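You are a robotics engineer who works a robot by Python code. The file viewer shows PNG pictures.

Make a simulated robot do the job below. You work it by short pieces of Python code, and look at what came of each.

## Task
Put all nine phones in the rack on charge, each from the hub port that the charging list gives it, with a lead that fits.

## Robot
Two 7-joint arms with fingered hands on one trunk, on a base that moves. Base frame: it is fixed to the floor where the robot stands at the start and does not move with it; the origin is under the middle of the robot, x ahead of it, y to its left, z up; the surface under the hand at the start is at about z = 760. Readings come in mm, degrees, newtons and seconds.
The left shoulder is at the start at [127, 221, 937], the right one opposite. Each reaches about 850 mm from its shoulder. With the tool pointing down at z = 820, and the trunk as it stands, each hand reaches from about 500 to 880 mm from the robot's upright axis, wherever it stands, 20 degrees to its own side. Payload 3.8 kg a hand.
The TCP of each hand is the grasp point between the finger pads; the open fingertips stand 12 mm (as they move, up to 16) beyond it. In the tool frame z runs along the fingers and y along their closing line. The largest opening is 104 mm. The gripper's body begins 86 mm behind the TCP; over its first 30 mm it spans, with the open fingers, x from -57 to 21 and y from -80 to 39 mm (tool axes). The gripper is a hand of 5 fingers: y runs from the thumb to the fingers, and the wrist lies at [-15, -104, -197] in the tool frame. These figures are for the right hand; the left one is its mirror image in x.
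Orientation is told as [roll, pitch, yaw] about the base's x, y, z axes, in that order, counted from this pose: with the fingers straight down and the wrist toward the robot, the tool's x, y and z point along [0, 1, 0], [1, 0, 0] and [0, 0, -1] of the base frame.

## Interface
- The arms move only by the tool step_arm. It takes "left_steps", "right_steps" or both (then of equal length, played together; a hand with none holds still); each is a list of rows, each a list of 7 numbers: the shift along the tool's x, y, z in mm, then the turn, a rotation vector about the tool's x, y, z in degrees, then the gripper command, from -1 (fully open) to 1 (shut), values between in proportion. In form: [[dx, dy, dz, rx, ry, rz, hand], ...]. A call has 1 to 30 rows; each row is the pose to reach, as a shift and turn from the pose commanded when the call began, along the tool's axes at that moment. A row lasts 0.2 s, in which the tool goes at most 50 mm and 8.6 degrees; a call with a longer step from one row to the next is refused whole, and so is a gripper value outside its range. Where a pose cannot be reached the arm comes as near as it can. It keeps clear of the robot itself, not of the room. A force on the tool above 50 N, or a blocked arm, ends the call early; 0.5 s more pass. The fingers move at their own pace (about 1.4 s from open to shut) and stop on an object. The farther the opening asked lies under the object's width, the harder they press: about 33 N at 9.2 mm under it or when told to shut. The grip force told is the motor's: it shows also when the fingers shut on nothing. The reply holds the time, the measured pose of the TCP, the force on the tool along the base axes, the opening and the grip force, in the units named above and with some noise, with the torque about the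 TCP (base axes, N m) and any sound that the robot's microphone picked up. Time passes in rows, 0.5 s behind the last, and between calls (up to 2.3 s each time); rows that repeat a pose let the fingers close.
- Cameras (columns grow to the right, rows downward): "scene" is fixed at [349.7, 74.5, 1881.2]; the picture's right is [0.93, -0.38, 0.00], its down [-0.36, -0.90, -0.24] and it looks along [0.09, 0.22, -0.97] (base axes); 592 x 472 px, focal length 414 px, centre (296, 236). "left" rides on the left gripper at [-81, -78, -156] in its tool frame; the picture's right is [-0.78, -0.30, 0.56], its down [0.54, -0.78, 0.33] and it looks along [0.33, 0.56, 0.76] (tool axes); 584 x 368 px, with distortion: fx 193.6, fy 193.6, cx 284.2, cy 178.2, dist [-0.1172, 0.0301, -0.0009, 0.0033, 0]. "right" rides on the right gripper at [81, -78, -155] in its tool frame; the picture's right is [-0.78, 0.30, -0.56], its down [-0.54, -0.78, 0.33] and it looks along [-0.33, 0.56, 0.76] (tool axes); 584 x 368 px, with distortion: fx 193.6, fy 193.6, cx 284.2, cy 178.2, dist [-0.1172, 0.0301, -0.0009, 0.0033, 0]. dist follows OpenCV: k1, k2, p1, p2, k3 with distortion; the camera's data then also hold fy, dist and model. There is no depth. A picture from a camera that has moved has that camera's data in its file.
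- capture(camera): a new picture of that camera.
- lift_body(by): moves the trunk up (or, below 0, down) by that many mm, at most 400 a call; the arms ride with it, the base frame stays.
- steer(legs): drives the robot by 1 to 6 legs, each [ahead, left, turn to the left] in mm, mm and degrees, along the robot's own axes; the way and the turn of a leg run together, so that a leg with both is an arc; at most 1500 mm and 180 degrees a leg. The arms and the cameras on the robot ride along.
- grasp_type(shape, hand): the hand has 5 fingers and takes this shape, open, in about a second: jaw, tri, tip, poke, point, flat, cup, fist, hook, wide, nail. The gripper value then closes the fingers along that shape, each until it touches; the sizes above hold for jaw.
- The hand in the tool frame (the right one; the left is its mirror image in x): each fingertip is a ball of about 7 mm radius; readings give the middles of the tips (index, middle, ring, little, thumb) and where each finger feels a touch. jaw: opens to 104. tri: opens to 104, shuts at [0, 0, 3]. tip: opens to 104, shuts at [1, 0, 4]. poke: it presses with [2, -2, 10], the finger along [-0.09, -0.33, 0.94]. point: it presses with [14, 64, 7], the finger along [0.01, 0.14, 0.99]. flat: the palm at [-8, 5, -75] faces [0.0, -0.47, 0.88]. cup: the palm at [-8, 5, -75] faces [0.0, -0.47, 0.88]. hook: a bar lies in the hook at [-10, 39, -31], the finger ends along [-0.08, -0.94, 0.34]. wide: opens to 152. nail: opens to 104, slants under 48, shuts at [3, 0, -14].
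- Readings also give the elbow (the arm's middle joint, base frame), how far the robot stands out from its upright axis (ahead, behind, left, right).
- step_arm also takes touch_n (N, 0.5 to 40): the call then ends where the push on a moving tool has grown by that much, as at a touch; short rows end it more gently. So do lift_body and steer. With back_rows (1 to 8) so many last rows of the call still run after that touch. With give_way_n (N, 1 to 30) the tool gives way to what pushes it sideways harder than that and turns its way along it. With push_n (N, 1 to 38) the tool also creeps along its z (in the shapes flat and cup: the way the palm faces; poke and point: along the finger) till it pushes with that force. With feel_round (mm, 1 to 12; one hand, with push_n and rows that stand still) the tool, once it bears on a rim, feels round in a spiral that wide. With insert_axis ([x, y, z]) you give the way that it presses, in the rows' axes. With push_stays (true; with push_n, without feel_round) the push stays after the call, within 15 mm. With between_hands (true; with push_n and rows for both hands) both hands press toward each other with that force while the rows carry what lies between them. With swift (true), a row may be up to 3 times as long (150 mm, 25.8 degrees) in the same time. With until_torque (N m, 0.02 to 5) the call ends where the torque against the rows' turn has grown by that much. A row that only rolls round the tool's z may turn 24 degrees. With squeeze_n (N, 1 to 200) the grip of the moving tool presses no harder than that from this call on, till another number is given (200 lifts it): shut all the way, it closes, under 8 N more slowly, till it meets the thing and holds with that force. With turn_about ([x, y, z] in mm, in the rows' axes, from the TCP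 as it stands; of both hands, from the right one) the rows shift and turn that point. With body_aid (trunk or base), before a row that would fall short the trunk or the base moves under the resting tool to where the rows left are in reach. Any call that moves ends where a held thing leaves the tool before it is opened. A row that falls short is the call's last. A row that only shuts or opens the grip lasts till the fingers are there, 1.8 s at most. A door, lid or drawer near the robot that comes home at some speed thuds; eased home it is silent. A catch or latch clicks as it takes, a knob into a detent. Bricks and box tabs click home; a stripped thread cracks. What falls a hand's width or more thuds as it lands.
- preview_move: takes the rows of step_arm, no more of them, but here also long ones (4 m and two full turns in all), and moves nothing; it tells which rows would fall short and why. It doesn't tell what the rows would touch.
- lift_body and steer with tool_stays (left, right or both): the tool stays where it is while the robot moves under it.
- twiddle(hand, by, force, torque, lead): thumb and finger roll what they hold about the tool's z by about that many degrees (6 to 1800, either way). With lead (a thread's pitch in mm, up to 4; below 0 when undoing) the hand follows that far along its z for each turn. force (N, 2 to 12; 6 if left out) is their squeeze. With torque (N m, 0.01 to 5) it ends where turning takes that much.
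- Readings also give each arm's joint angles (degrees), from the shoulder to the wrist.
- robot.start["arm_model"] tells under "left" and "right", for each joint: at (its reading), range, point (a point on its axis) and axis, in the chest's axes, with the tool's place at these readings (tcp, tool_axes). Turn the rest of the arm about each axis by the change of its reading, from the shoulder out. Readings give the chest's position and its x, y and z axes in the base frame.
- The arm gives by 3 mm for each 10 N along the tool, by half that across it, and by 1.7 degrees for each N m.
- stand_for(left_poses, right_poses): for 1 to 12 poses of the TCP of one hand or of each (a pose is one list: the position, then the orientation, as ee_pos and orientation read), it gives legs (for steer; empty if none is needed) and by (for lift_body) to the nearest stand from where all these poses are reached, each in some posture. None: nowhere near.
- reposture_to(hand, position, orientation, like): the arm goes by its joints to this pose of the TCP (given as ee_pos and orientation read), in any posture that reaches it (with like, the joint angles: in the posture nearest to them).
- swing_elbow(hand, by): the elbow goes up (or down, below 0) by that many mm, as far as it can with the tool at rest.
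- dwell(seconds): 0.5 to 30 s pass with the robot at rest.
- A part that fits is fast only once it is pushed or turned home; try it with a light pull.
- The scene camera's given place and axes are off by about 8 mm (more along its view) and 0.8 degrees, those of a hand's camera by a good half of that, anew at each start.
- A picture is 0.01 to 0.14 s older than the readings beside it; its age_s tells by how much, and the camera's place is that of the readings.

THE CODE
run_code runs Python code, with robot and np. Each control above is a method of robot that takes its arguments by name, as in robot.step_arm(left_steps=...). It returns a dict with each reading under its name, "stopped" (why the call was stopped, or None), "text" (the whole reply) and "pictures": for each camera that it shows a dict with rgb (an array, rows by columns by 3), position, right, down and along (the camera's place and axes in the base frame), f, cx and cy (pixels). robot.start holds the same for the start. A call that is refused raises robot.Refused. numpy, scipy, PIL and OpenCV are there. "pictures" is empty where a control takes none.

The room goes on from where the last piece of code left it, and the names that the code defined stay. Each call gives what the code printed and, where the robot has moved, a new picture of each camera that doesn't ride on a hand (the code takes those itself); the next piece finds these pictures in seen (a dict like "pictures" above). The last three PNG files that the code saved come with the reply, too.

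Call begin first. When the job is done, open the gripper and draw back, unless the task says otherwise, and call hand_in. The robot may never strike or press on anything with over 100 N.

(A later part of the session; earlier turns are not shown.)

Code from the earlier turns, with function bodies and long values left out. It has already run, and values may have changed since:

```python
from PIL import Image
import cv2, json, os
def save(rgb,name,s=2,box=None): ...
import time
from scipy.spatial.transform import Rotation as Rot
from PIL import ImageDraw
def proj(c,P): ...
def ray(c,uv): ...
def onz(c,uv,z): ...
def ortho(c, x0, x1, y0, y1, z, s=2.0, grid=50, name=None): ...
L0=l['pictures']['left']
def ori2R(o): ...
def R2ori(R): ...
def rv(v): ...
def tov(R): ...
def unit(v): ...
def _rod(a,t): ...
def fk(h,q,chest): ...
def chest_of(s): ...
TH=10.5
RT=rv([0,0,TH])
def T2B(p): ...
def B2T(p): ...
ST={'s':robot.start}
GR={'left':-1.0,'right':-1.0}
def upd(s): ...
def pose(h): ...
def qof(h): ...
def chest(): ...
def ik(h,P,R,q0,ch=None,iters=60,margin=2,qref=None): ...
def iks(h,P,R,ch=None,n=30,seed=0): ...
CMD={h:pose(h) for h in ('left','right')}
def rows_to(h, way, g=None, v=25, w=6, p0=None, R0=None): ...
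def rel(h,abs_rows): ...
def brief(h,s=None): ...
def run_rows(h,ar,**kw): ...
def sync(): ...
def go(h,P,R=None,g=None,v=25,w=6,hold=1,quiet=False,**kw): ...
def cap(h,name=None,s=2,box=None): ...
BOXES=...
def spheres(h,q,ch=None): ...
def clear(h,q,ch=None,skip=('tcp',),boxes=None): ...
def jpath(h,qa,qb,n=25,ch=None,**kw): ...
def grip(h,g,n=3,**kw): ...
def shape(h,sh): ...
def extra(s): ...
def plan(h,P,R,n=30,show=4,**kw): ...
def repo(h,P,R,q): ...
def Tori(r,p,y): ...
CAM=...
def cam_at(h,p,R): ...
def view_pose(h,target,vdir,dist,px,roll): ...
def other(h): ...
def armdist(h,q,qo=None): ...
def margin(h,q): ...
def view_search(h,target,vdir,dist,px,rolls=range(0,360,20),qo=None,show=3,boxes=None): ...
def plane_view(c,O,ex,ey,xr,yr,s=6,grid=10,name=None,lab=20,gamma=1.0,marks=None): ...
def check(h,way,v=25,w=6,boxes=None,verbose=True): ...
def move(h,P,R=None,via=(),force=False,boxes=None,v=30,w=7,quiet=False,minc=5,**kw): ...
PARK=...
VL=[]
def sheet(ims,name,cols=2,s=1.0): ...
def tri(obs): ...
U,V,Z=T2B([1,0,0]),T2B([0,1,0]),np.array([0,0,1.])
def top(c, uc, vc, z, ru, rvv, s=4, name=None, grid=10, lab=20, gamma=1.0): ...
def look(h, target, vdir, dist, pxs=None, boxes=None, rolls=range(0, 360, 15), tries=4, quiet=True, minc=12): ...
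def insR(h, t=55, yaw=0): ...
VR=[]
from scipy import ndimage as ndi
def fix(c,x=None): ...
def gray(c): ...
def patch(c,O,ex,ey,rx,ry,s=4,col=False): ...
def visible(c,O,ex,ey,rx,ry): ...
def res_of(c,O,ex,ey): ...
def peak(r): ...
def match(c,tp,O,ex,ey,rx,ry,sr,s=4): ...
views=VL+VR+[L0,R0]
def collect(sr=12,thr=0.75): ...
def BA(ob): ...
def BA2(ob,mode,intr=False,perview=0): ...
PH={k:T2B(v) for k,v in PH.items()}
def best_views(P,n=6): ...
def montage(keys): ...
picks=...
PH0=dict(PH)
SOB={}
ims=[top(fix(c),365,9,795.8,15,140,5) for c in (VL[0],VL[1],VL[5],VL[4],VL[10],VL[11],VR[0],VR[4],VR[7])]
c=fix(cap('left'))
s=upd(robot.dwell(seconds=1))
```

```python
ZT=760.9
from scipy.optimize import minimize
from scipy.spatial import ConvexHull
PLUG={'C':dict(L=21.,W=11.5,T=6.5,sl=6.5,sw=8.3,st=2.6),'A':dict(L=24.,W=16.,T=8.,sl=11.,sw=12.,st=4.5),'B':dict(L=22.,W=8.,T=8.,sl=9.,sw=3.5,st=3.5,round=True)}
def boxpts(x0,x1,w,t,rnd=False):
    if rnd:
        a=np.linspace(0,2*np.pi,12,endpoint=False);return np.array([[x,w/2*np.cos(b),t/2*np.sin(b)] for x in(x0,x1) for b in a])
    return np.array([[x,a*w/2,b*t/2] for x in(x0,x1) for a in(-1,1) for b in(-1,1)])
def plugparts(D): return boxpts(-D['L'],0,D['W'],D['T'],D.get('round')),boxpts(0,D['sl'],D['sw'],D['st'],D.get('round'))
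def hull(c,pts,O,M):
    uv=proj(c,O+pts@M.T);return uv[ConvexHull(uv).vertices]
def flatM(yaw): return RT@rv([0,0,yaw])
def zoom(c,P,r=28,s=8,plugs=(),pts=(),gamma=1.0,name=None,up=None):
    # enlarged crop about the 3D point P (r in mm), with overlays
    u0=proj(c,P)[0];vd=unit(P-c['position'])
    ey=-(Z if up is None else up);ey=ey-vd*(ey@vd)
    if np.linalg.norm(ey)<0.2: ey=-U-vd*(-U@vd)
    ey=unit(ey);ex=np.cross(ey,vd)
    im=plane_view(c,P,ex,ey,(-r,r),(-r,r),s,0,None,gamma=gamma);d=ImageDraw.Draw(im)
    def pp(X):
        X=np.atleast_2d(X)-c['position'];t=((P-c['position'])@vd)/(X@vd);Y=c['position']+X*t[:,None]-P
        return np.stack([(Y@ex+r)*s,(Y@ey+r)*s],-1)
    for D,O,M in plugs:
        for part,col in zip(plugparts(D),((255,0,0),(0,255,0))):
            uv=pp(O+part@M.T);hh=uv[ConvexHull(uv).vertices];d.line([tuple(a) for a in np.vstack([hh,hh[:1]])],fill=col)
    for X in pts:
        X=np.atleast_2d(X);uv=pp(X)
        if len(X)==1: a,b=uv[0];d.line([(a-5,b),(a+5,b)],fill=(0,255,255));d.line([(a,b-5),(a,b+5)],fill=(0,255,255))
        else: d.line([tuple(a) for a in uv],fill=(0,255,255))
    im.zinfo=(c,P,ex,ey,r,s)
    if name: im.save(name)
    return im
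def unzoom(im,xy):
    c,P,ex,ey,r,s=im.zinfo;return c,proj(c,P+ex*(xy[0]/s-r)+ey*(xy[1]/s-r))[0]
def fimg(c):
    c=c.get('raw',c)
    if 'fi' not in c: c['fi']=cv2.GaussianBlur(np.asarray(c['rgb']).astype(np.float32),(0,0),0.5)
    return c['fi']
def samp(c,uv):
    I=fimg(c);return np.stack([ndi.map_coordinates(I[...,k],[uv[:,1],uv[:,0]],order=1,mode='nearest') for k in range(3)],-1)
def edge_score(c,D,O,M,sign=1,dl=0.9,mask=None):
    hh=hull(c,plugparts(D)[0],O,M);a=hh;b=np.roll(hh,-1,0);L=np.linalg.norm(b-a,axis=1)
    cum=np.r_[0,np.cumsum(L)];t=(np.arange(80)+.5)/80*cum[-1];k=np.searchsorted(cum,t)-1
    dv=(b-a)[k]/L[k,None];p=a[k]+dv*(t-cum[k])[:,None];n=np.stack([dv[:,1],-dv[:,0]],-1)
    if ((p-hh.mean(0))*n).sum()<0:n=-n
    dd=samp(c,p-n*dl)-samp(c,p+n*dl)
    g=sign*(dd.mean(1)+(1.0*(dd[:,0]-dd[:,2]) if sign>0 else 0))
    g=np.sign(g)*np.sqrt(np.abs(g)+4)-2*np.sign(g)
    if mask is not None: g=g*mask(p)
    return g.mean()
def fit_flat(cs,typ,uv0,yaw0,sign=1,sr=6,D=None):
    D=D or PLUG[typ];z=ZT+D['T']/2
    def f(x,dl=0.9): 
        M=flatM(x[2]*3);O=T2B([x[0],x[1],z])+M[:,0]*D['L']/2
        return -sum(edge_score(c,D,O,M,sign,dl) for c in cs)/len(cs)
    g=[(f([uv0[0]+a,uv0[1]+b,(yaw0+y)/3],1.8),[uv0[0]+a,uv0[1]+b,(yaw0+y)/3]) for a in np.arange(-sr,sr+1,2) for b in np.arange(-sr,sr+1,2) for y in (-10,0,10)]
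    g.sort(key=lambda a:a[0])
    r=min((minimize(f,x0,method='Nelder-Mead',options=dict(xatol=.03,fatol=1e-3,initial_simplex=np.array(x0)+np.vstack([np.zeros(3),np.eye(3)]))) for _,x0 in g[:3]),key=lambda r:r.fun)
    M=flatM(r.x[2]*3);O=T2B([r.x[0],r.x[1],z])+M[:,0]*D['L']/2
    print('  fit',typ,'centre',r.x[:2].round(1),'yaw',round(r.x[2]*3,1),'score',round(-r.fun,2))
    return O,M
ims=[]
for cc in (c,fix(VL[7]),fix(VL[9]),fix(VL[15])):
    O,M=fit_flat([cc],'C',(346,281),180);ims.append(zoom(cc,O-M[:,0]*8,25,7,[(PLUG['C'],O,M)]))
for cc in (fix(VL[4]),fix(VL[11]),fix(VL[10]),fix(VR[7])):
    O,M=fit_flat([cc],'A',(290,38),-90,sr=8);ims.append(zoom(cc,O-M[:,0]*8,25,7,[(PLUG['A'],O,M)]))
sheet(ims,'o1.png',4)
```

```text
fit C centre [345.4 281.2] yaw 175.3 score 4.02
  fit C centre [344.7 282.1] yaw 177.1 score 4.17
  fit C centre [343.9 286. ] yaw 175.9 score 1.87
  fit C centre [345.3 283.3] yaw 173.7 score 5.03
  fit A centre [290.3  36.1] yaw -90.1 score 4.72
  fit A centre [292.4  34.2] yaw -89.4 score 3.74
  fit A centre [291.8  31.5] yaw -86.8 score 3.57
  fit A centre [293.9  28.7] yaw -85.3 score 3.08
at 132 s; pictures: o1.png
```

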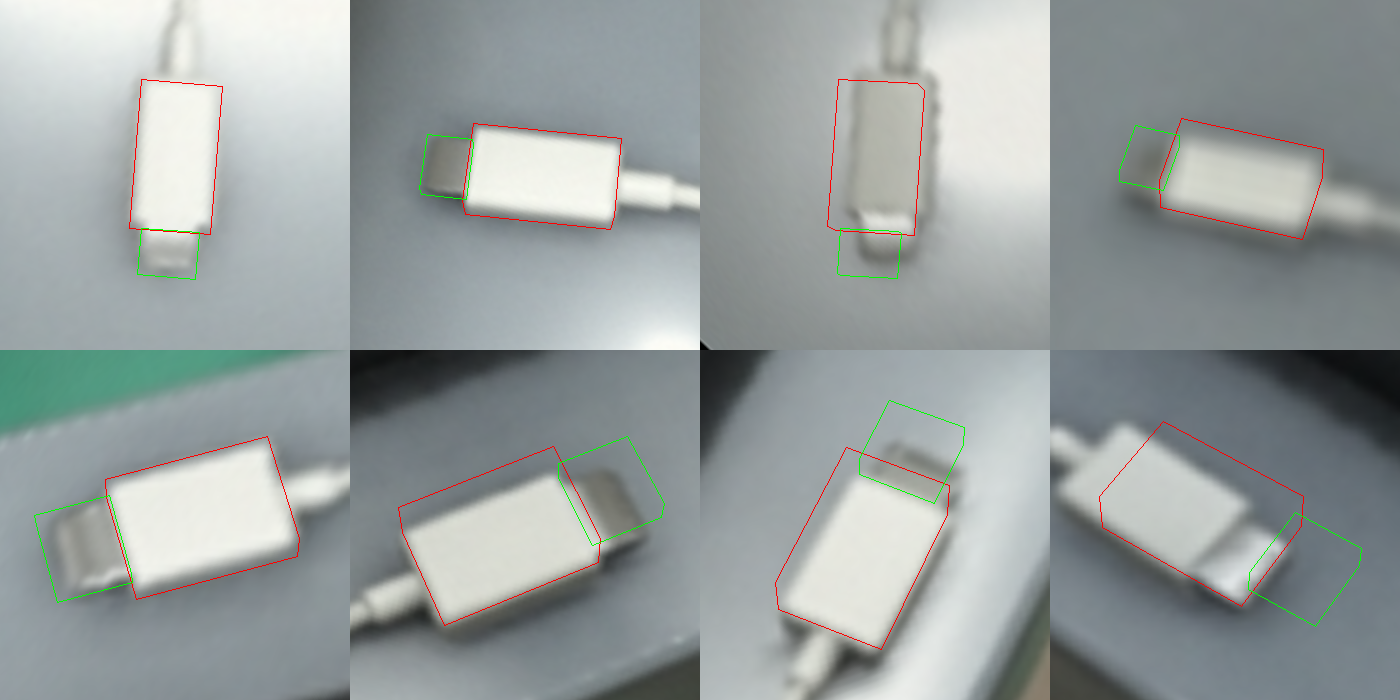

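```python
move('left',T2B([400,200,1060]),Tori(0,-20,-20))
p,R=pose('left')
c=look('right',p+R@[0,0,-10],R[:,0],120,quiet=False)
ims=[]
if c is not None:
    for sh,g in (('tip',0.72),('nail',0.72),('nail',0.5),('tip',0.5)):
        if ST['s']['left_shape']!=sh: shape('left',sh)
        s=grip('left',g,2);print(sh,s['left_finger_gap'],s['left_fingertips'])
        c=fix(cap('right'));p,R=pose('left')
        ims.append(plane_view(c,p,R[:,1],R[:,2],(-70,60),(-70,25),6,gamma=0.6))
    sheet(ims,'o1.png',2);save(c['rgb'],'right.png',1.5)
```

```text
left T [ 399.4  201.2 1060.3] ori [-0.3, -20.3, -9.7] F [ 0.8 -0.3 -0.2] gap 27.8 gf 0.0 q [ 13  50   5 123  56 -65   5] elb [ -19.  374. 1049.] stop None
right T [ 468.7  189.4 1206.3] ori [-100.6, -57.1, 160.7] F [-0.4 -0.9  0.4] gap 12.8 gf 0.0 q [ 66  -4 -65  56  23  38  -4] elb [ 185. -251. 1103.] stop None
tip 12.9 [[-1.5, 13.3, 3.5], [9.6, -4.5, -46.4], [24.7, -6.8, -55.5], [35.5, -9.3, -62.3], [-1.1, -13.6, 3.2]]
nail 14.9 [[-3.2, 13.9, -13.1], [7.7, -3.6, -46.7], [24.7, -6.8, -55.5], [35.6, -8.9, -62.1], [-1.7, -14.7, -14.9]]
nail 25.8 [[-1.3, 20.1, -14.2], [7.7, -3.6, -46.7], [24.7, -6.8, -55.5], [36.8, -8.1, -62.0], [-2.4, -20.9, -14.4]]
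tip 23.0 [[-0.7, 20.3, 3.9], [7.7, -3.6, -46.7], [24.7, -6.8, -55.5], [36.8, -8.1, -62.0], [0.2, -21.2, 2.6]]
at 146 s; pictures: scene, o1.png, right.png
```

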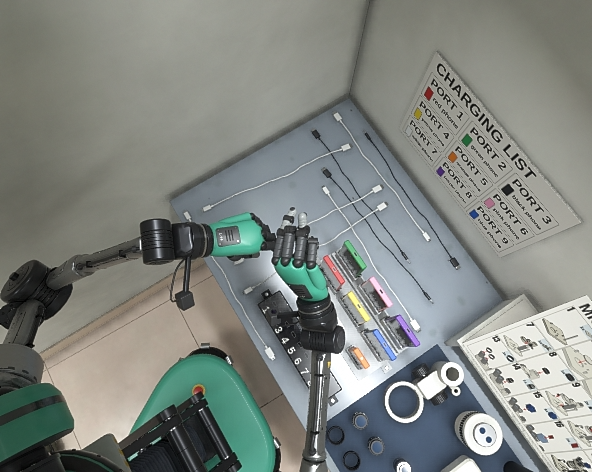

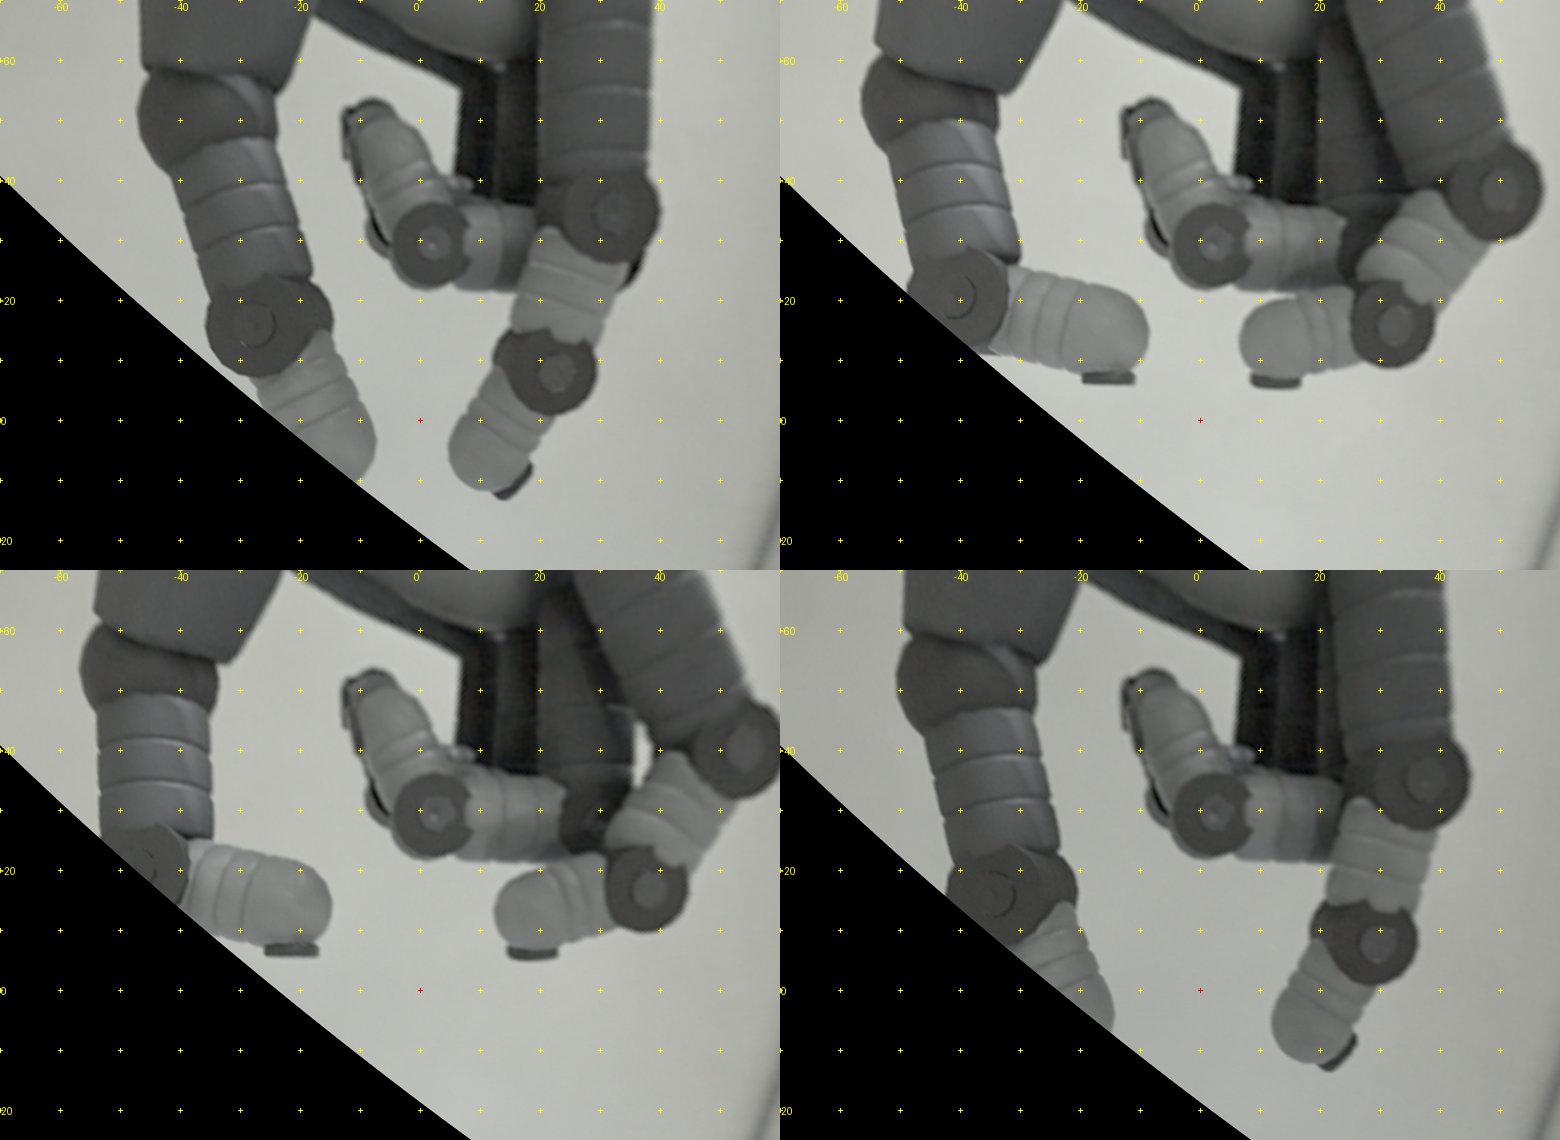

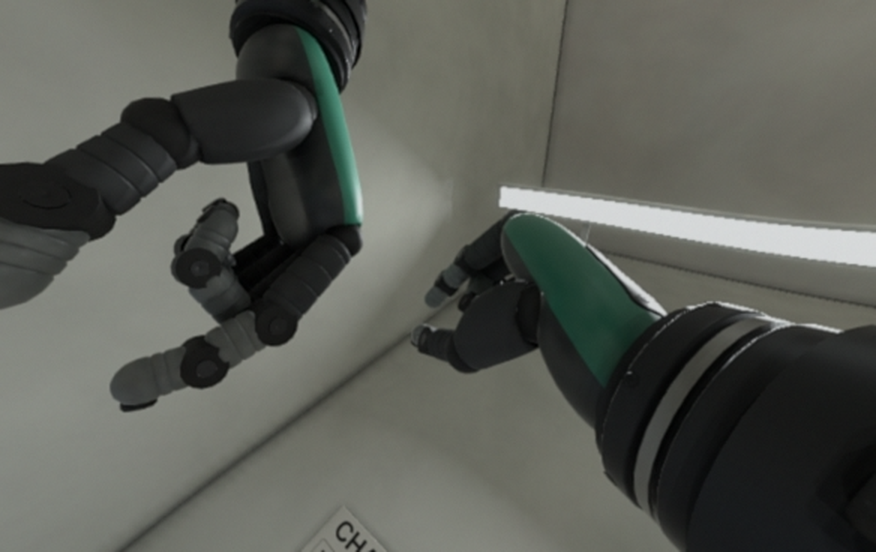

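```python
PARK['right']=(T2B([400,-260,1080]),Tori(0,-25,30))
move('right',*PARK['right'],via=[(T2B([450,0,1200]),CMD['right'][1])])
def pickR(h,yaw,a):
    d=flatM(yaw)[:,0];a=np.radians(a);m=1 if h=='right' else -1
    z=d*np.sin(a)-Z*np.cos(a);x=m*(d*np.cos(a)+Z*np.sin(a))
    return np.array([x,np.cross(z,x),z]).T
BALL=np.array([0,0,3.3])
R=pickR('left',176,30);Pg=T2B([347,281.5,ZT+9])
P=Pg+Z*50-R@BALL
via=[(T2B([400,250,950]),Tori(0,0,-60))]
check('left',via+[(P,R)]);check('left',via+[(P,R),(P-Z*50,R)])
```

```text
right T [ 398.7 -261.4 1081.7] ori [0.0, -25.0, 40.2] F [ 1.   0.7 -0.3] gap 12.8 gf 0.0 q [ 32  69 -24 126  60 -45  20] elb [   1. -565. 1137.] stop None
  check 16 rows ikerr 126.8 margin 0 (37.0, 'h2-row1') arm 368 q [  79.   15.  -41.    2.   65. -106. -115.] | left hand would fall short: row 16 (row 16: the arm is stretched; short by 14.0 mm and 5.0 degrees; the last pose is in reach with the trunk moved by -150.0 mm; with body_aid the robot looks for a place from which the rows are in reach)
  check 18 rows ikerr 523.7 margin 0 (37.0, 'h2-row1') arm 278 q [ 104.   -5.  -50.    2.   52.  -99. -138.] | left hand would fall short: row 16, 17, 18 (row 16: the arm is stretched; short by 14.0 mm and 5.0 degrees; the last pose is in reach with the trunk moved by -150.0 mm; with body_aid the robot looks for a place from which the rows are in reach)
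at 151 s; pictures: scene
```

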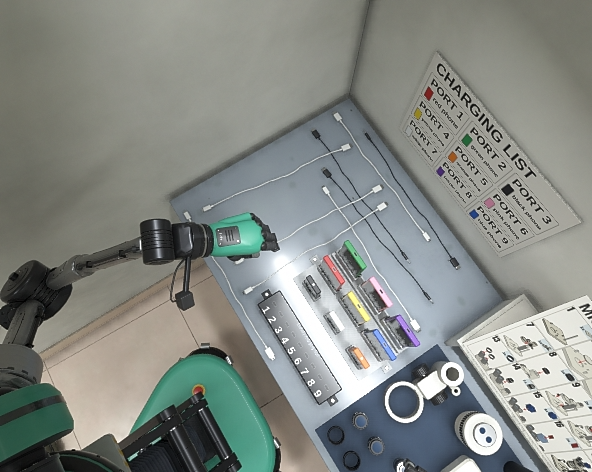

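```python
LIFTS=np.array([[-50,125,888,31],[0,90.8,953.3,24.54],[150,20.9,1127.1,9.86],[250,-7,1229.4,3.73],[400,-25,1370,-2.]])
def chest_for(u,v,hd,lift):
    x,z,pt=[np.interp(lift,LIFTS[:,0],LIFTS[:,k]) for k in (1,2,3)]
    Rh=RT@rv([0,0,hd]);return T2B([u,v,0])+Rh@[x,0,z],Rh@rv([0,pt,0])
def stand():
    cp,cR=chest();lift=-ST['s']['trunk travel left (down, up)'][0]-50
    hd=np.degrees(np.arctan2(-cR[0,1],cR[1,1]))-TH;x=np.interp(lift,LIFTS[:,0],LIFTS[:,1])
    b=B2T(cp-RT@rv([0,0,hd])@[x,0,0]);return np.array([b[0],b[1],hd,lift])
SEEDS={'left':[[40,40,-20,90,60,-70,0],[60,40,-50,80,70,-70,-90],[60,20,-50,70,20,-70,90],[30,20,0,90,60,-60,0],[50,50,-50,100,70,-40,-60]]}
SEEDS['right']=SEEDS['left']
def best_ik(h,P,R,ch,seeds=None):
    b=(-99,None,None)
    for q0 in seeds or SEEDS[h]:
        q,e=ik(h,P,R,q0,ch,iters=40)
        if e<.5:
            cl=clear(h,q,ch);sc=min(margin(h,q),25,cl[0],q[1]+12)
            if sc>b[0]: b=(sc,q,cl)
    return b
def stand_search(poses,us=(-100,-40,20),vs=(-100,0,80),hds=(0,),lifts=(50,150,250),show=5):
    out=[]
    for u in us:
        for v in vs:
            for hd in hds:
                for lf in lifts:
                    ch=chest_for(u,v,hd,lf);rs=[]
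                    for h,P,R in poses:
                        rs.append(best_ik(h,P,R,ch))
                        if rs[-1][0]<0:break
                    out.append((min(r[0] for r in rs),(u,v,hd,lf),rs))
    out.sort(key=lambda a:-a[0])
    for o in out[:show]: print('  stand',o[1],round(o[0]),[(r[1].round(0).astype(int).tolist(),r[2]) if r[1] is not None else None for r in o[2]])
    return out
def go_stand(u,v,hd,lift,**kw):
    s0=stand()
    def lf():
        if abs(lift-s0[3])>5:
            s=upd(robot.lift_body(by=float(lift-s0[3]),**kw));sync();extra(s)
    if lift>s0[3]: lf()
    d=rv([0,0,-s0[2]])@[u-s0[0],v-s0[1],0]
    if np.linalg.norm(d)>8 or abs(hd-s0[2])>1.5:
        s=upd(robot.steer(legs=[[float(d[0]),float(d[1]),float(hd-s0[2])]],**kw));sync();extra(s)
        if s['stopped']: print('STOP',s['stopped']);return
    if lift<s0[3]: lf()
    print('  stand now',stand().round(1),ST['s']['stands out'],ST['s']['chest position'])
print(stand())
t0=time.time();o=stand_search([('left',P-Z*50,R),('left',T2B([400,200,1250]),R)]);print(time.time()-t0)
```

```text
[-108.86337938  -73.08871092    0.17271934  250.        ]
  stand (20, 80, 0, 250) 3 [([20, 32, -24, 80, 78, -103, -66], (7.0, 'h2-table')), ([88, 36, -48, 84, 130, -112, -15], (13.0, 'elbow-lwall'))]
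  stand (-40, 0, 0, 250) 2 [([38, 35, -36, 55, 85, -103, -81], (7.0, 'h2-table')), ([115, 40, -93, 62, 148, -113, -44], (80.0, 'elbow-lwall'))]
  stand (-40, 80, 0, 250) 2 [([37, 30, -38, 62, 85, -99, -71], (7.0, 'h2-table')), ([99, 30, -64, 64, 132, -113, -29], (41.0, 'elbow-lwall'))]
  stand (20, 0, 0, 250) 2 [([24, 43, -31, 74, 89, -100, -75], (7.0, 'h2-table')), ([98, 50, -65, 82, 140, -113, -28], (40.0, 'elbow-lwall'))]
  stand (20, -100, 0, 250) 2 [([28, 47, -29, 59, 88, -106, -89], (7.0, 'h2-table')), ([143, 52, -133, 74, 162, -113, -60], (129.0, 'elbow-lwall'))]
5.108208179473877
at 151 s; pictures: none, as the robot has not moved
```

```python
def stand_ok(u,v,hd,lift):
    s0=stand();worst=(1e9,'')
    for t in (0.33,0.66,1):
        a=s0+(np.array([u,v,hd,lift])-s0)*t
        ch=chest_for(a[0],a[1],a[2],max(lift,s0[3]))
        for h in ('left','right'):
            if lift>s0[3]+5:
                c0=chest_for(*s0[:3],lift);p,R=pose(h);q,e=ik(h,p+Z*(lift-s0[3]),R,qof(h),c0)
            else: q=qof(h)
            cl=clear(h,q,ch,skip=());worst=min(worst,(cl[0],h+' '+cl[1]))
    return worst
_gs=go_stand
def go_stand(u,v,hd,lift,force=False,**kw):
    w=stand_ok(u,v,hd,lift)
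    if w[0]<15 and not force: print('  STAND NOT MOVED',w);return False
    _gs(u,v,hd,lift,**kw);return True
def elbow(h,by):
    s=upd(robot.swing_elbow(hand=h,by=float(by)));extra(s);brief(h)
move('left',T2B([380,110,1060]),Tori(0,-15,-30))
elbow('left',-40)
print(stand_ok(10,60,0,250))
go_stand(10,60,0,250)
brief('left');brief('right')
via=[(T2B([420,280,950]),Tori(0,0,-60))]
R=pickR('left',176,30);P=Pg+Z*50-R@BALL
check('left',via+[(P,R)]);check('left',via+[(P,R),(P-Z*50,R)])
```

```text
left T [ 378.5  109.9 1060.5] ori [-0.3, -15.3, -19.8] F [-0.4 -0.2 -0.2] gap 23.3 gf 0.0 q [ 26  47 -11 126  56 -72   8] elb [  26.  361. 1051.] stop None
left T [ 378.6  109.4 1060.4] ori [-0.4, -15.1, -19.8] F [-0.1  0.8 -0.4] gap 23.5 gf 0.1 q [ 23  34  -4 126  50 -82   1] elb [  29.  310. 1003.] stop None
(25.0, 'left elbow-lwall')
  stand now [ 12.1  56.4  -0.3 250. ] [539.0, 360.0, 455.0, 567.0] [-5.3, 56.4, 1229.1]
left T [ 501.   237.8 1059.7] ori [-0.2, -15.2, -20.2] F [0.6 0.5 0.3] gap 23.5 gf 0.0 q [ 23  34  -4 126  50 -82   1] elb [ 159.  439. 1009.] stop None
right T [ 519.6 -133.9 1080.8] ori [0.3, -24.8, 39.8] F [-0.7 -0.6 -0.3] gap 12.8 gf 0.0 q [ 32  69 -24 126  61 -46  20] elb [ 122. -430. 1136.] stop None
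  check 14 rows ikerr 0.0 margin 8 (-8.0, 'elbow-lwall') arm 314 q [  21.   37.  -22.   86.   84. -107.  -62.] | every row is in reach
  check 16 rows ikerr 0.0 margin 8 (-8.0, 'elbow-lwall') arm 314 q [  22.   34.  -24.   77.   80. -103.  -69.] | every row is in reach
at 155 s; pictures: scene
```

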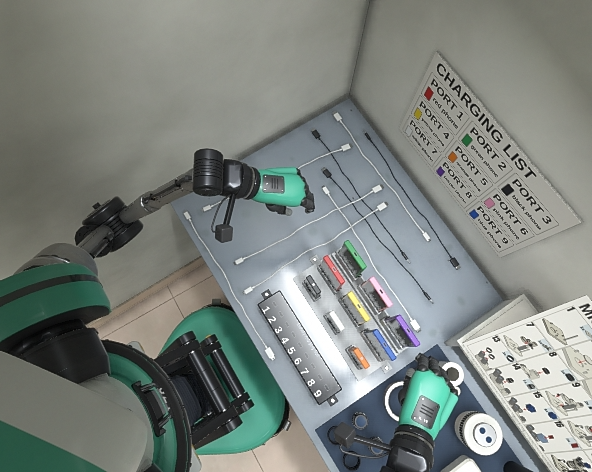

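```python
ims=[]
for c in (VR[3],VR[9],VL[14],VL[4],VL[8],L0):
    c=fix(c);d=unit((T2B([895,545,0])-c['position'])*[1,1,0]);print(B2T(c['position']).round(0))
    ims.append(plane_view(c,T2B([897,0,0]),-V,-Z,(-620,-460),(-1000,-700),2.5,20,None,40))
sheet(ims,'o1.png',3,0.9)
```

```text
[ 406.  -41. 1232.]
[ 408.   92. 1136.]
[ 522.  -55. 1144.]
[ 422.   -5. 1166.]
[ 513.  123. 1013.]
[ 393.  303. 1166.]
at 155 s; pictures: o1.png
```

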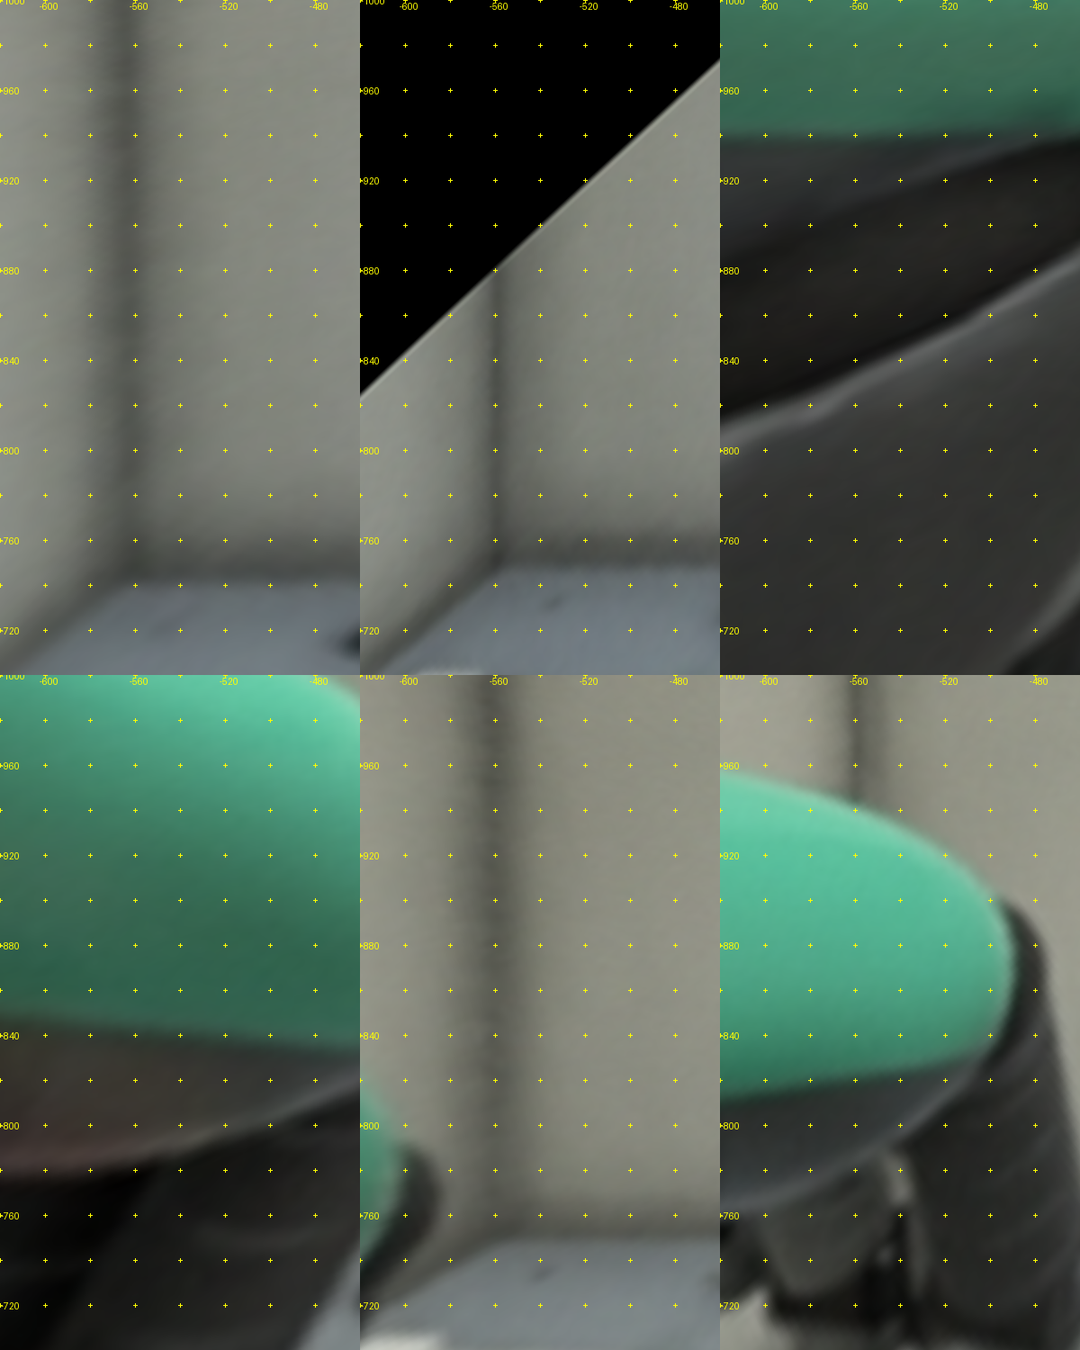

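```python
def clear(h,q,ch=None,skip=('tcp',),boxes=None):
    S=[s for s in spheres(h,q,ch) if s[2] not in skip]
    C=B2T(np.array([s[0] for s in S]));rad=np.array([s[1] for s in S]);B=boxes or BOXES
    lo=np.array([b[0] for b in B.values()],float);hi=np.array([b[1] for b in B.values()],float)
    d=np.linalg.norm(np.maximum(0,np.maximum(lo[None]-C[:,None],C[:,None]-hi[None])),axis=-1)
    d=np.c_[d,553-C[:,1],888-C[:,0]]-rad[:,None]
    i,j=np.unravel_index(np.argmin(d),d.shape)
    return (round(float(d[i,j])),S[i][2]+'-'+(list(B)+['lwall','fwall'])[j])
def spheres(h,q,ch=None):
    ch=ch or chest();p,R,pts,axs=fk(h,q,ch);m=1 if h=='right' else -1
    S=[]
    for t in (0.3,0.6): S.append((pts[1]+(pts[3]-pts[1])*t,50,'upper'))
    S.append((pts[3],68,'elbow'))
    for t in (0.25,0.5,0.75): S.append((pts[3]+(pts[5]-pts[3])*t,40,'fore'))
    S.append((pts[5],58,'wrist'))
    for c,rad,n in [((-15,-60,-140),42,'h0'),((-15,-10,-90),45,'h1'),((-28,20,-58),28,'h2'),((0,20,-55),24,'h3'),((0,-33,-45),16,'thumb'),((83,-82,-158),28,'cam')]:
        S.append((p+R@(np.array(c)*[m,1,1]),rad,n))
    S.append((p,3,'tcp'))
    return S
def elbow_v(): return B2T(ST['s']['left_elbow'])[1]
def run_guard(h,ar,**kw):
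    if h!='left' or stand()[1]+221+293<470: return run_rows(h,ar,**kw)
    s=None
    while ar:
        if elbow_v()>452:
            s=upd(robot.swing_elbow(hand='left',by=-35.));extra(s)
            if elbow_v()>470: print('  !! elbow near wall',elbow_v());return s
        n=int(np.clip((478-elbow_v())/9,2,30))
        part,ar=ar[:n],ar[n:]
        s=run_rows(h,part,**kw)
        if s['stopped'] or np.linalg.norm(pose(h)[0]-part[-1][0])>8: print('  !! ended early');return s
    return s
def run_rows(h,ar,**kw):
    s=None
    while ar:
        part,ar=ar[:30],ar[30:]
        s=upd(robot.step_arm(**{h+'_steps':rel(h,part)},**kw))
        GR[h]=part[-1][2];extra(s)
        p,R=pose(h)
        e=np.linalg.norm(p-part[-1][0]);ea=np.linalg.norm(tov(R.T@part[-1][1]))
        if s['stopped'] or e>8 or ea>3 or 'push_n' in kw:
            CMD[h]=(p,R)
            if 'push_n' not in kw and not s['stopped']: print('  !! short',round(e,1),round(ea,1))
            return s
        CMD[h]=(part[-1][0],part[-1][1])
        if e>2.5 and 'touch_n' not in kw and np.linalg.norm(s[h+'_ft_force'])<2.5: CMD[h]=(p,R)
    return s
def move(h,P,R=None,via=(),force=False,boxes=None,v=30,w=7,quiet=False,minc=3,g=None,**kw):
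    R=CMD[h][1] if R is None else R
    way=list(via)+[(np.asarray(P,float),R)]
    if not force:
        ok,cl,ad=check(h,way,v,w,boxes,verbose=False)
        if not ok or (cl[0]<minc and cl[1]!='elbow-lwall') or ad<5:
            print('  NOT MOVED');check(h,way,v,w,boxes);return None
    ar=rows_to(h,way,g,v,w);ar+=[ar[-1]]
    s=run_guard(h,ar,**kw)
    if not quiet: brief(h)
    return s
def extra(s):
    known=('t:','left_','right_','trunk travel','robot x','stands out','chest ','left joints allow','right joints allow')
    ls=[x.replace('the force on the tool changed by as much as was asked; the commanded pose now lies on the row\'s line, as far along as the tool got','touch') for x in s['text'].split('\n') if x and (not x.startswith(known) or 'touch' in x)]
    if ls: print('  >>',' | '.join(ls))
def brief(h,s=None):
    s=s or ST['s'];p,R=np.array(s[h+'_ee_pos']),ori2R(s[h+'_orientation'])
    f=s.get(h+'_mean force') if (h+'_mean force') in s['text'] else s[h+'_ft_force']
    print(h,'T',B2T(p).round(1),'ori',s[h+'_orientation'],'F',B2T(f).round(1),'gap',s[h+'_finger_gap'],'gf',s[h+'_gripper_force'],'q',np.round(s[h+'_joint angles']).astype(int),'elb',B2T(s[h+'_elbow']).round(0).astype(int))
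def hcam(h,name=None,s=2):
    # picture with the rigid camera-in-tool pose on the tool reading
    c=cap(h,name,s);d=dict(c);d.update(cam_at(h,c['tcp'],c['R']));d['raw']=c;return d
move('left',P,R,via=via)
c=hcam('left','left.png')
O,M=fit_flat([c],'C',(346,281),176);O2,M2=fit_flat([fix(c)],'C',(346,281),176)
p,Rr=pose('left');tips=p+np.array(ST['s']['left_fingertips'])@Rr.T
zoom(c,p-Z*20,60,7,[(PLUG['C'],O,M)],[tips[0],tips[4]],name='o1.png')
```

```text
left T [348.4 281.7 822.5] ori [-30.0, -0.2, -83.7] F [-0.5  0.3 -0.1] gap 23.5 gf 0.1 q [  19   31  -14   86   77 -113  -63] elb [139 420 986]
  fit C centre [350.5 268.7] yaw 164.0 score 1.71
  fit C centre [349.  269.1] yaw 163.3 score 1.7
at 161 s; pictures: scene, left.png, o1.png
```

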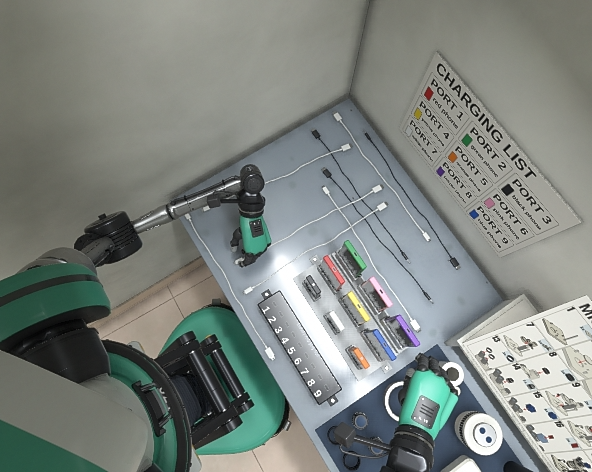

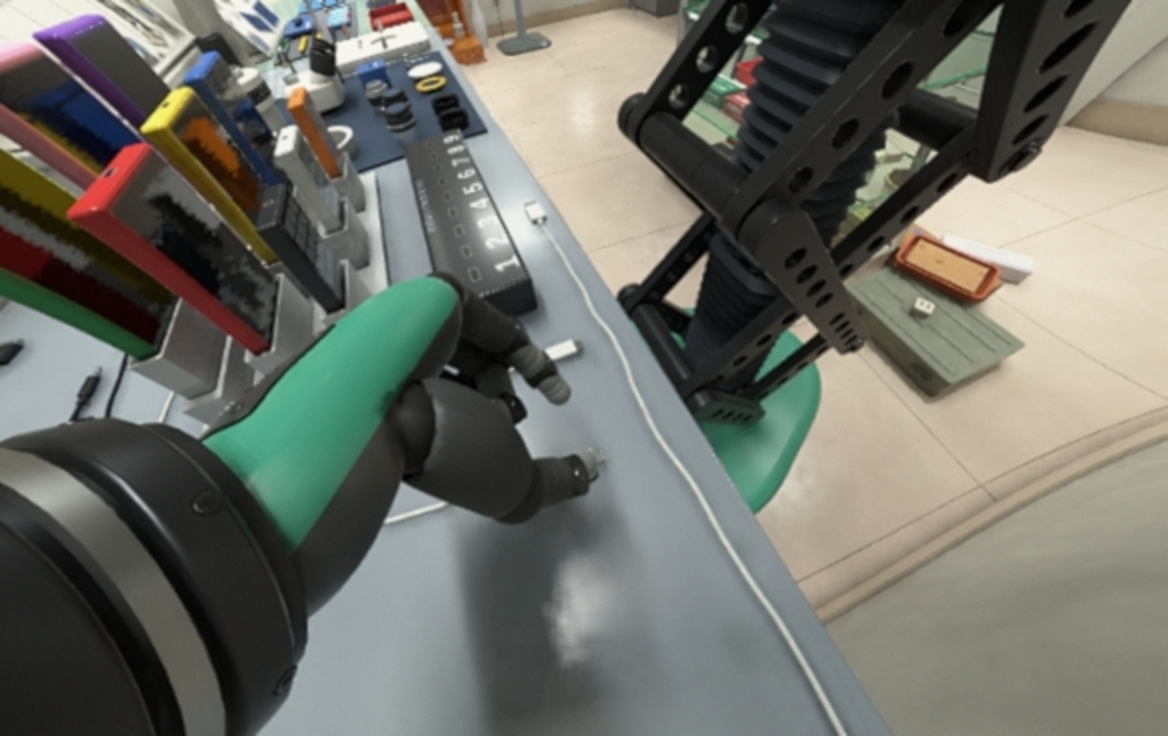

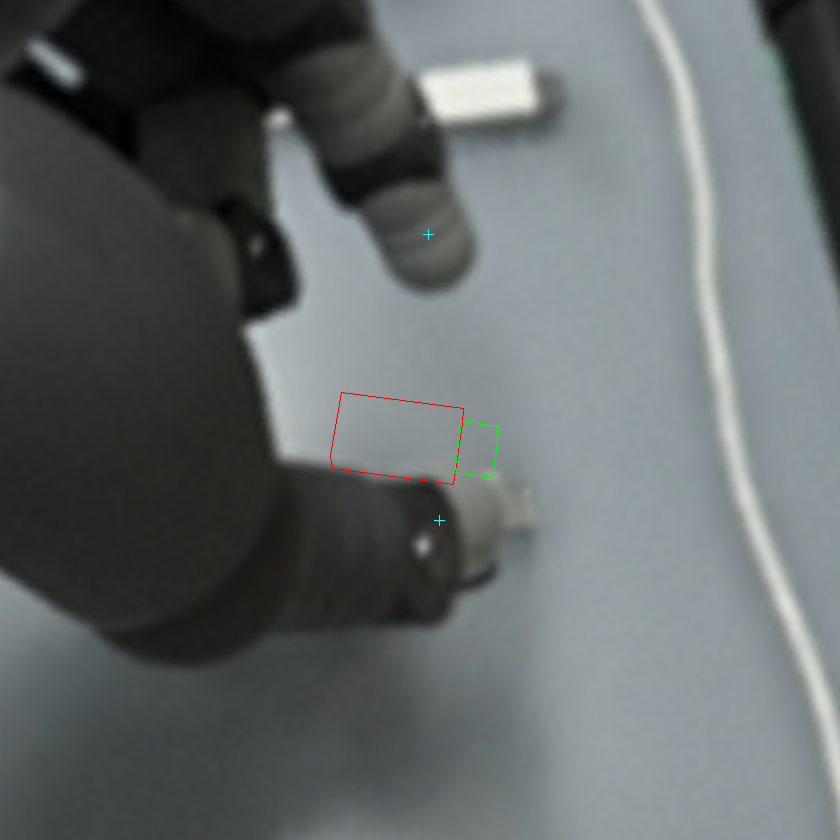

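```python
move('left',Pg+Z*14-R@BALL,R,v=10,force=True)
c=hcam('left')
O,M=fit_flat([c],'C',(346,281),176);O2,M2=fit_flat([fix(c)],'C',(346,281),176)
p,Rr=pose('left');tips=p+np.array(ST['s']['left_fingertips'])@Rr.T
zoom(c,p-Z*10,40,8,[(PLUG['C'],O,M)],[tips[0],tips[4]],name='o1.png')
```

```text
left T [348.9 281.3 787.5] ori [-29.8, -0.2, -83.6] F [-0.4  0.6 -0.4] gap 23.5 gf 0.1 q [  21   34  -22   80   80 -105  -67] elb [147 427 997]
  fit C centre [344.8 283.1] yaw 176.8 score 4.74
  fit C centre [345.2 282.4] yaw 176.9 score 4.76
at 162 s; pictures: scene, o1.png
```

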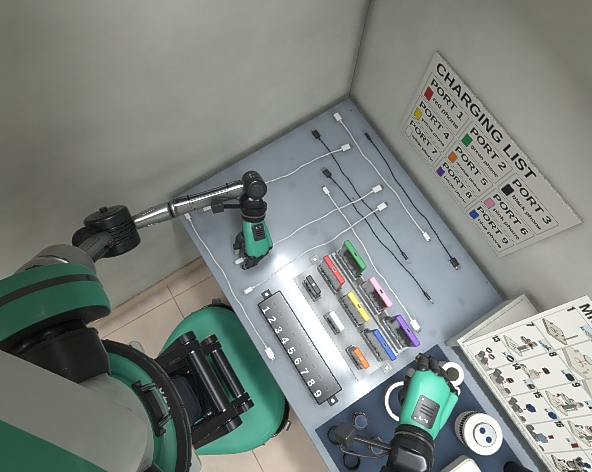

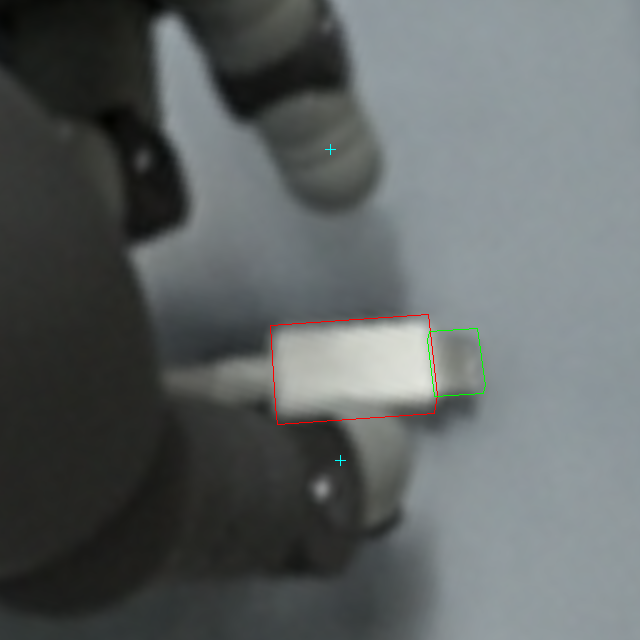

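```python
Pg=T2B([346.5,282.6,ZT+9])
go('left',Pg+Z*5-R@BALL,R,v=3,quiet=True)
s=go('left',Pg-Z*5-R@BALL,R,v=1,touch_n=2.5)
s=grip('left',0.66,2);brief('left')
s=grip('left',1.0,4,squeeze_n=12);brief('left');print(s['left_fingertips'])
c=hcam('left');p,Rr=pose('left');i1=zoom(c,p,35,7)
go('left',CMD['left'][0]+Z*30,v=5)
c=hcam('left');p,Rr=pose('left');i2=zoom(c,p,35,7)
sheet([i1,i2],'o1.png')
```

```text
>> left_touch: [-, -, -, -, [5.1, -22.8, 11.7]] | stopped in row 8 (left hand): touch
left T [349.7 281.2 773. ] ori [-29.9, -0.2, -83.6] F [-0.3 -0.   1.1] gap 24.0 gf 0.1 q [  22   35  -26   77   82 -102  -69] elb [ 151  434 1002]
  >> left_touch: [-, -, -, -, [5.1, -20.2, 12.3]]
left T [349.8 281.  773.2] ori [-29.9, -0.2, -83.6] F [0.  0.1 1.5] gap 18.0 gf 0.1 q [  22   35  -26   77   82 -102  -69] elb [ 151  434 1002]
  >> left_touch: [[0.3, 1.8, 7.4], -, -, -, [0.4, -4.3, 6.2]]
left T [350.  284.  774.2] ori [-29.9, -0.2, -83.6] F [0.1 0.9 3. ] gap 0.0 gf 4.6 q [  22   35  -26   77   82 -102  -69] elb [ 151  434 1002]
[[-2.3, 4.3, 3.9], [7.7, -4.0, -51.7], [24.8, -5.9, -59.7], [35.8, -6.8, -65.3], [-1.4, -7.9, 2.8]]
  >> stopped in row 3 (left hand): the held thing left the tool; the commanded pose is now the measured one
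left T [348.  283.2 782. ] ori [-29.9, -0.3, -83.7] F [-0.2  0.3  0.4] gap 0.0 gf 12.1 q [  22   36  -26   79   82 -102  -68] elb [ 148  438 1002]
at 169 s; pictures: scene, o1.png
```

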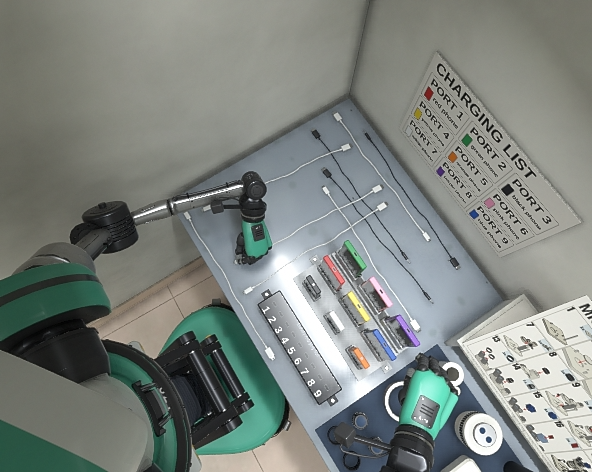

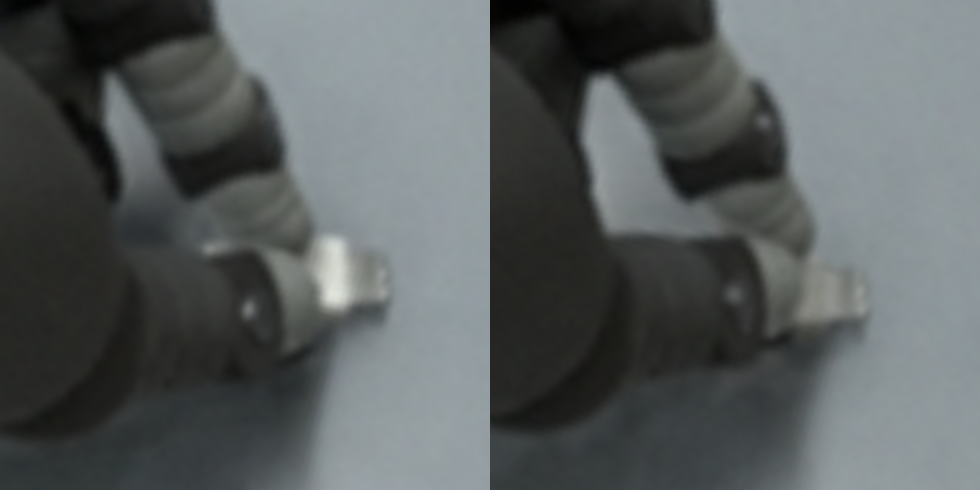

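```python
go('left',CMD['left'][0]+Z*20,v=10,quiet=True)
R=pickR('left',176,0)
move('left',Pg+Z*35,R)
shape('left','nail');s=grip('left',0.55,2);print(s['left_finger_gap'],s['left_fingertips'])
NB=np.array([-2,0,-14.3])
move('left',Pg+Z*14-R@NB,R,v=10,force=True)
c=hcam('left')
O,M=fit_flat([c],'C',(345,283),176)
p,Rr=pose('left');tips=p+np.array(ST['s']['left_fingertips'])@Rr.T
zoom(c,p,40,8,[(PLUG['C'],O,M)],[tips[0],tips[4]],name='o1.png')
```

```text
left T [346.6 282.7 805.2] ori [-0.2, -0.1, -83.6] F [0.4 0.5 0.4] gap 0.0 gf 12.3 q [ -4  36  -2 110  72 -90 -78] elb [ 48 447 986]
23.9 [[-2.3, 18.5, -13.8], [8.8, -4.1, -46.8], [25.6, -7.6, -56.0], [36.1, -9.1, -61.9], [-1.9, -19.1, -14.6]]
left T [348.  283.2 769.8] ori [-0.3, -0.1, -83.6] F [-0.3 -0.1  0.6] gap 23.8 gf 0.0 q [ -3  34  -5 104  70 -87 -82] elb [ 47 440 980]
  fit C centre [343.1 285.8] yaw 171.7 score 2.62
at 178 s; pictures: scene, o1.png
```

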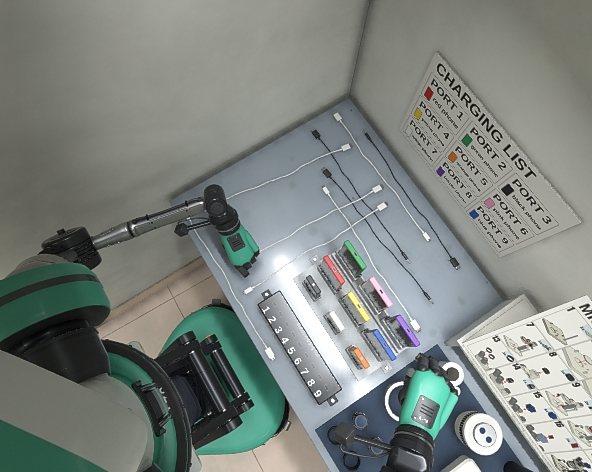

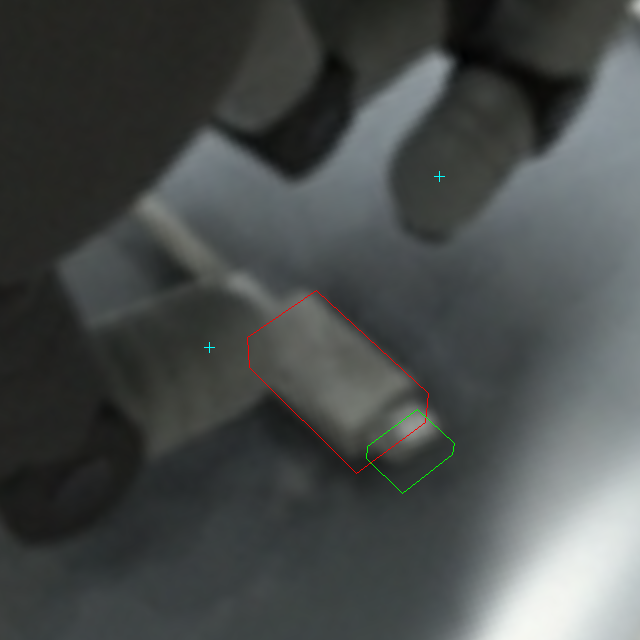

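```python
Pg=T2B([345.5,284.3,ZT+8.6])
go('left',Pg+Z*4-R@NB,R,v=3,quiet=True)
p,Rc=CMD['left']
s=run_rows('left',[(p,Rc,GR['left'])]*10,push_n=3);brief('left')
p,Rc=CMD['left']
s=run_rows('left',[(p,Rc,1.0)]*10,push_n=3,squeeze_n=5);brief('left');print(s['left_fingertips'])
c=hcam('left');p,Rr=pose('left');i1=zoom(c,p+Rr@NB,35,7,gamma=.7)
go('left',CMD['left'][0]+Z*30,v=6)
c=hcam('left');p,Rr=pose('left');i2=zoom(c,p+Rr@NB,35,7,gamma=.7)
sheet([i1,i2],'o1.png')
```

```text
>> left_touch: [[-6.3, 13.7, -7.2], -, -, -, -]
left T [346.4 282.1 752.6] ori [-0.2, -0.2, -83.6] F [-0.3 -0.2  1. ] gap 23.8 gf 0.1 q [ -3  34  -6 102  69 -85 -84] elb [ 44 439 978]
  >> left_touch: [[-2.9, 7.1, -9.4], -, -, -, [-2.9, -7.0, -11.9]]
left T [346.1 282.2 752.5] ori [-0.2, -0.2, -83.6] F [ 0.  -0.7  2.8] gap 7.8 gf 4.9 q [ -3  34  -6 102  69 -85 -84] elb [ 44 439 978]
[[-4.0, 10.6, -13.4], [8.3, -3.4, -56.7], [24.4, -5.8, -63.9], [36.9, -6.6, -69.2], [-3.4, -12.2, -16.6]]
  >> left_touch: [[-0.5, 4.0, -10.5], -, -, -, [0.2, -7.1, -10.0]]
left T [346.1 283.7 780.9] ori [-0.2, -0.1, -83.6] F [-0.1  0.  -0.3] gap 7.1 gf 5.0 q [ -4  35  -4 106  71 -87 -81] elb [ 47 444 983]
at 185 s; pictures: scene, o1.png
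```

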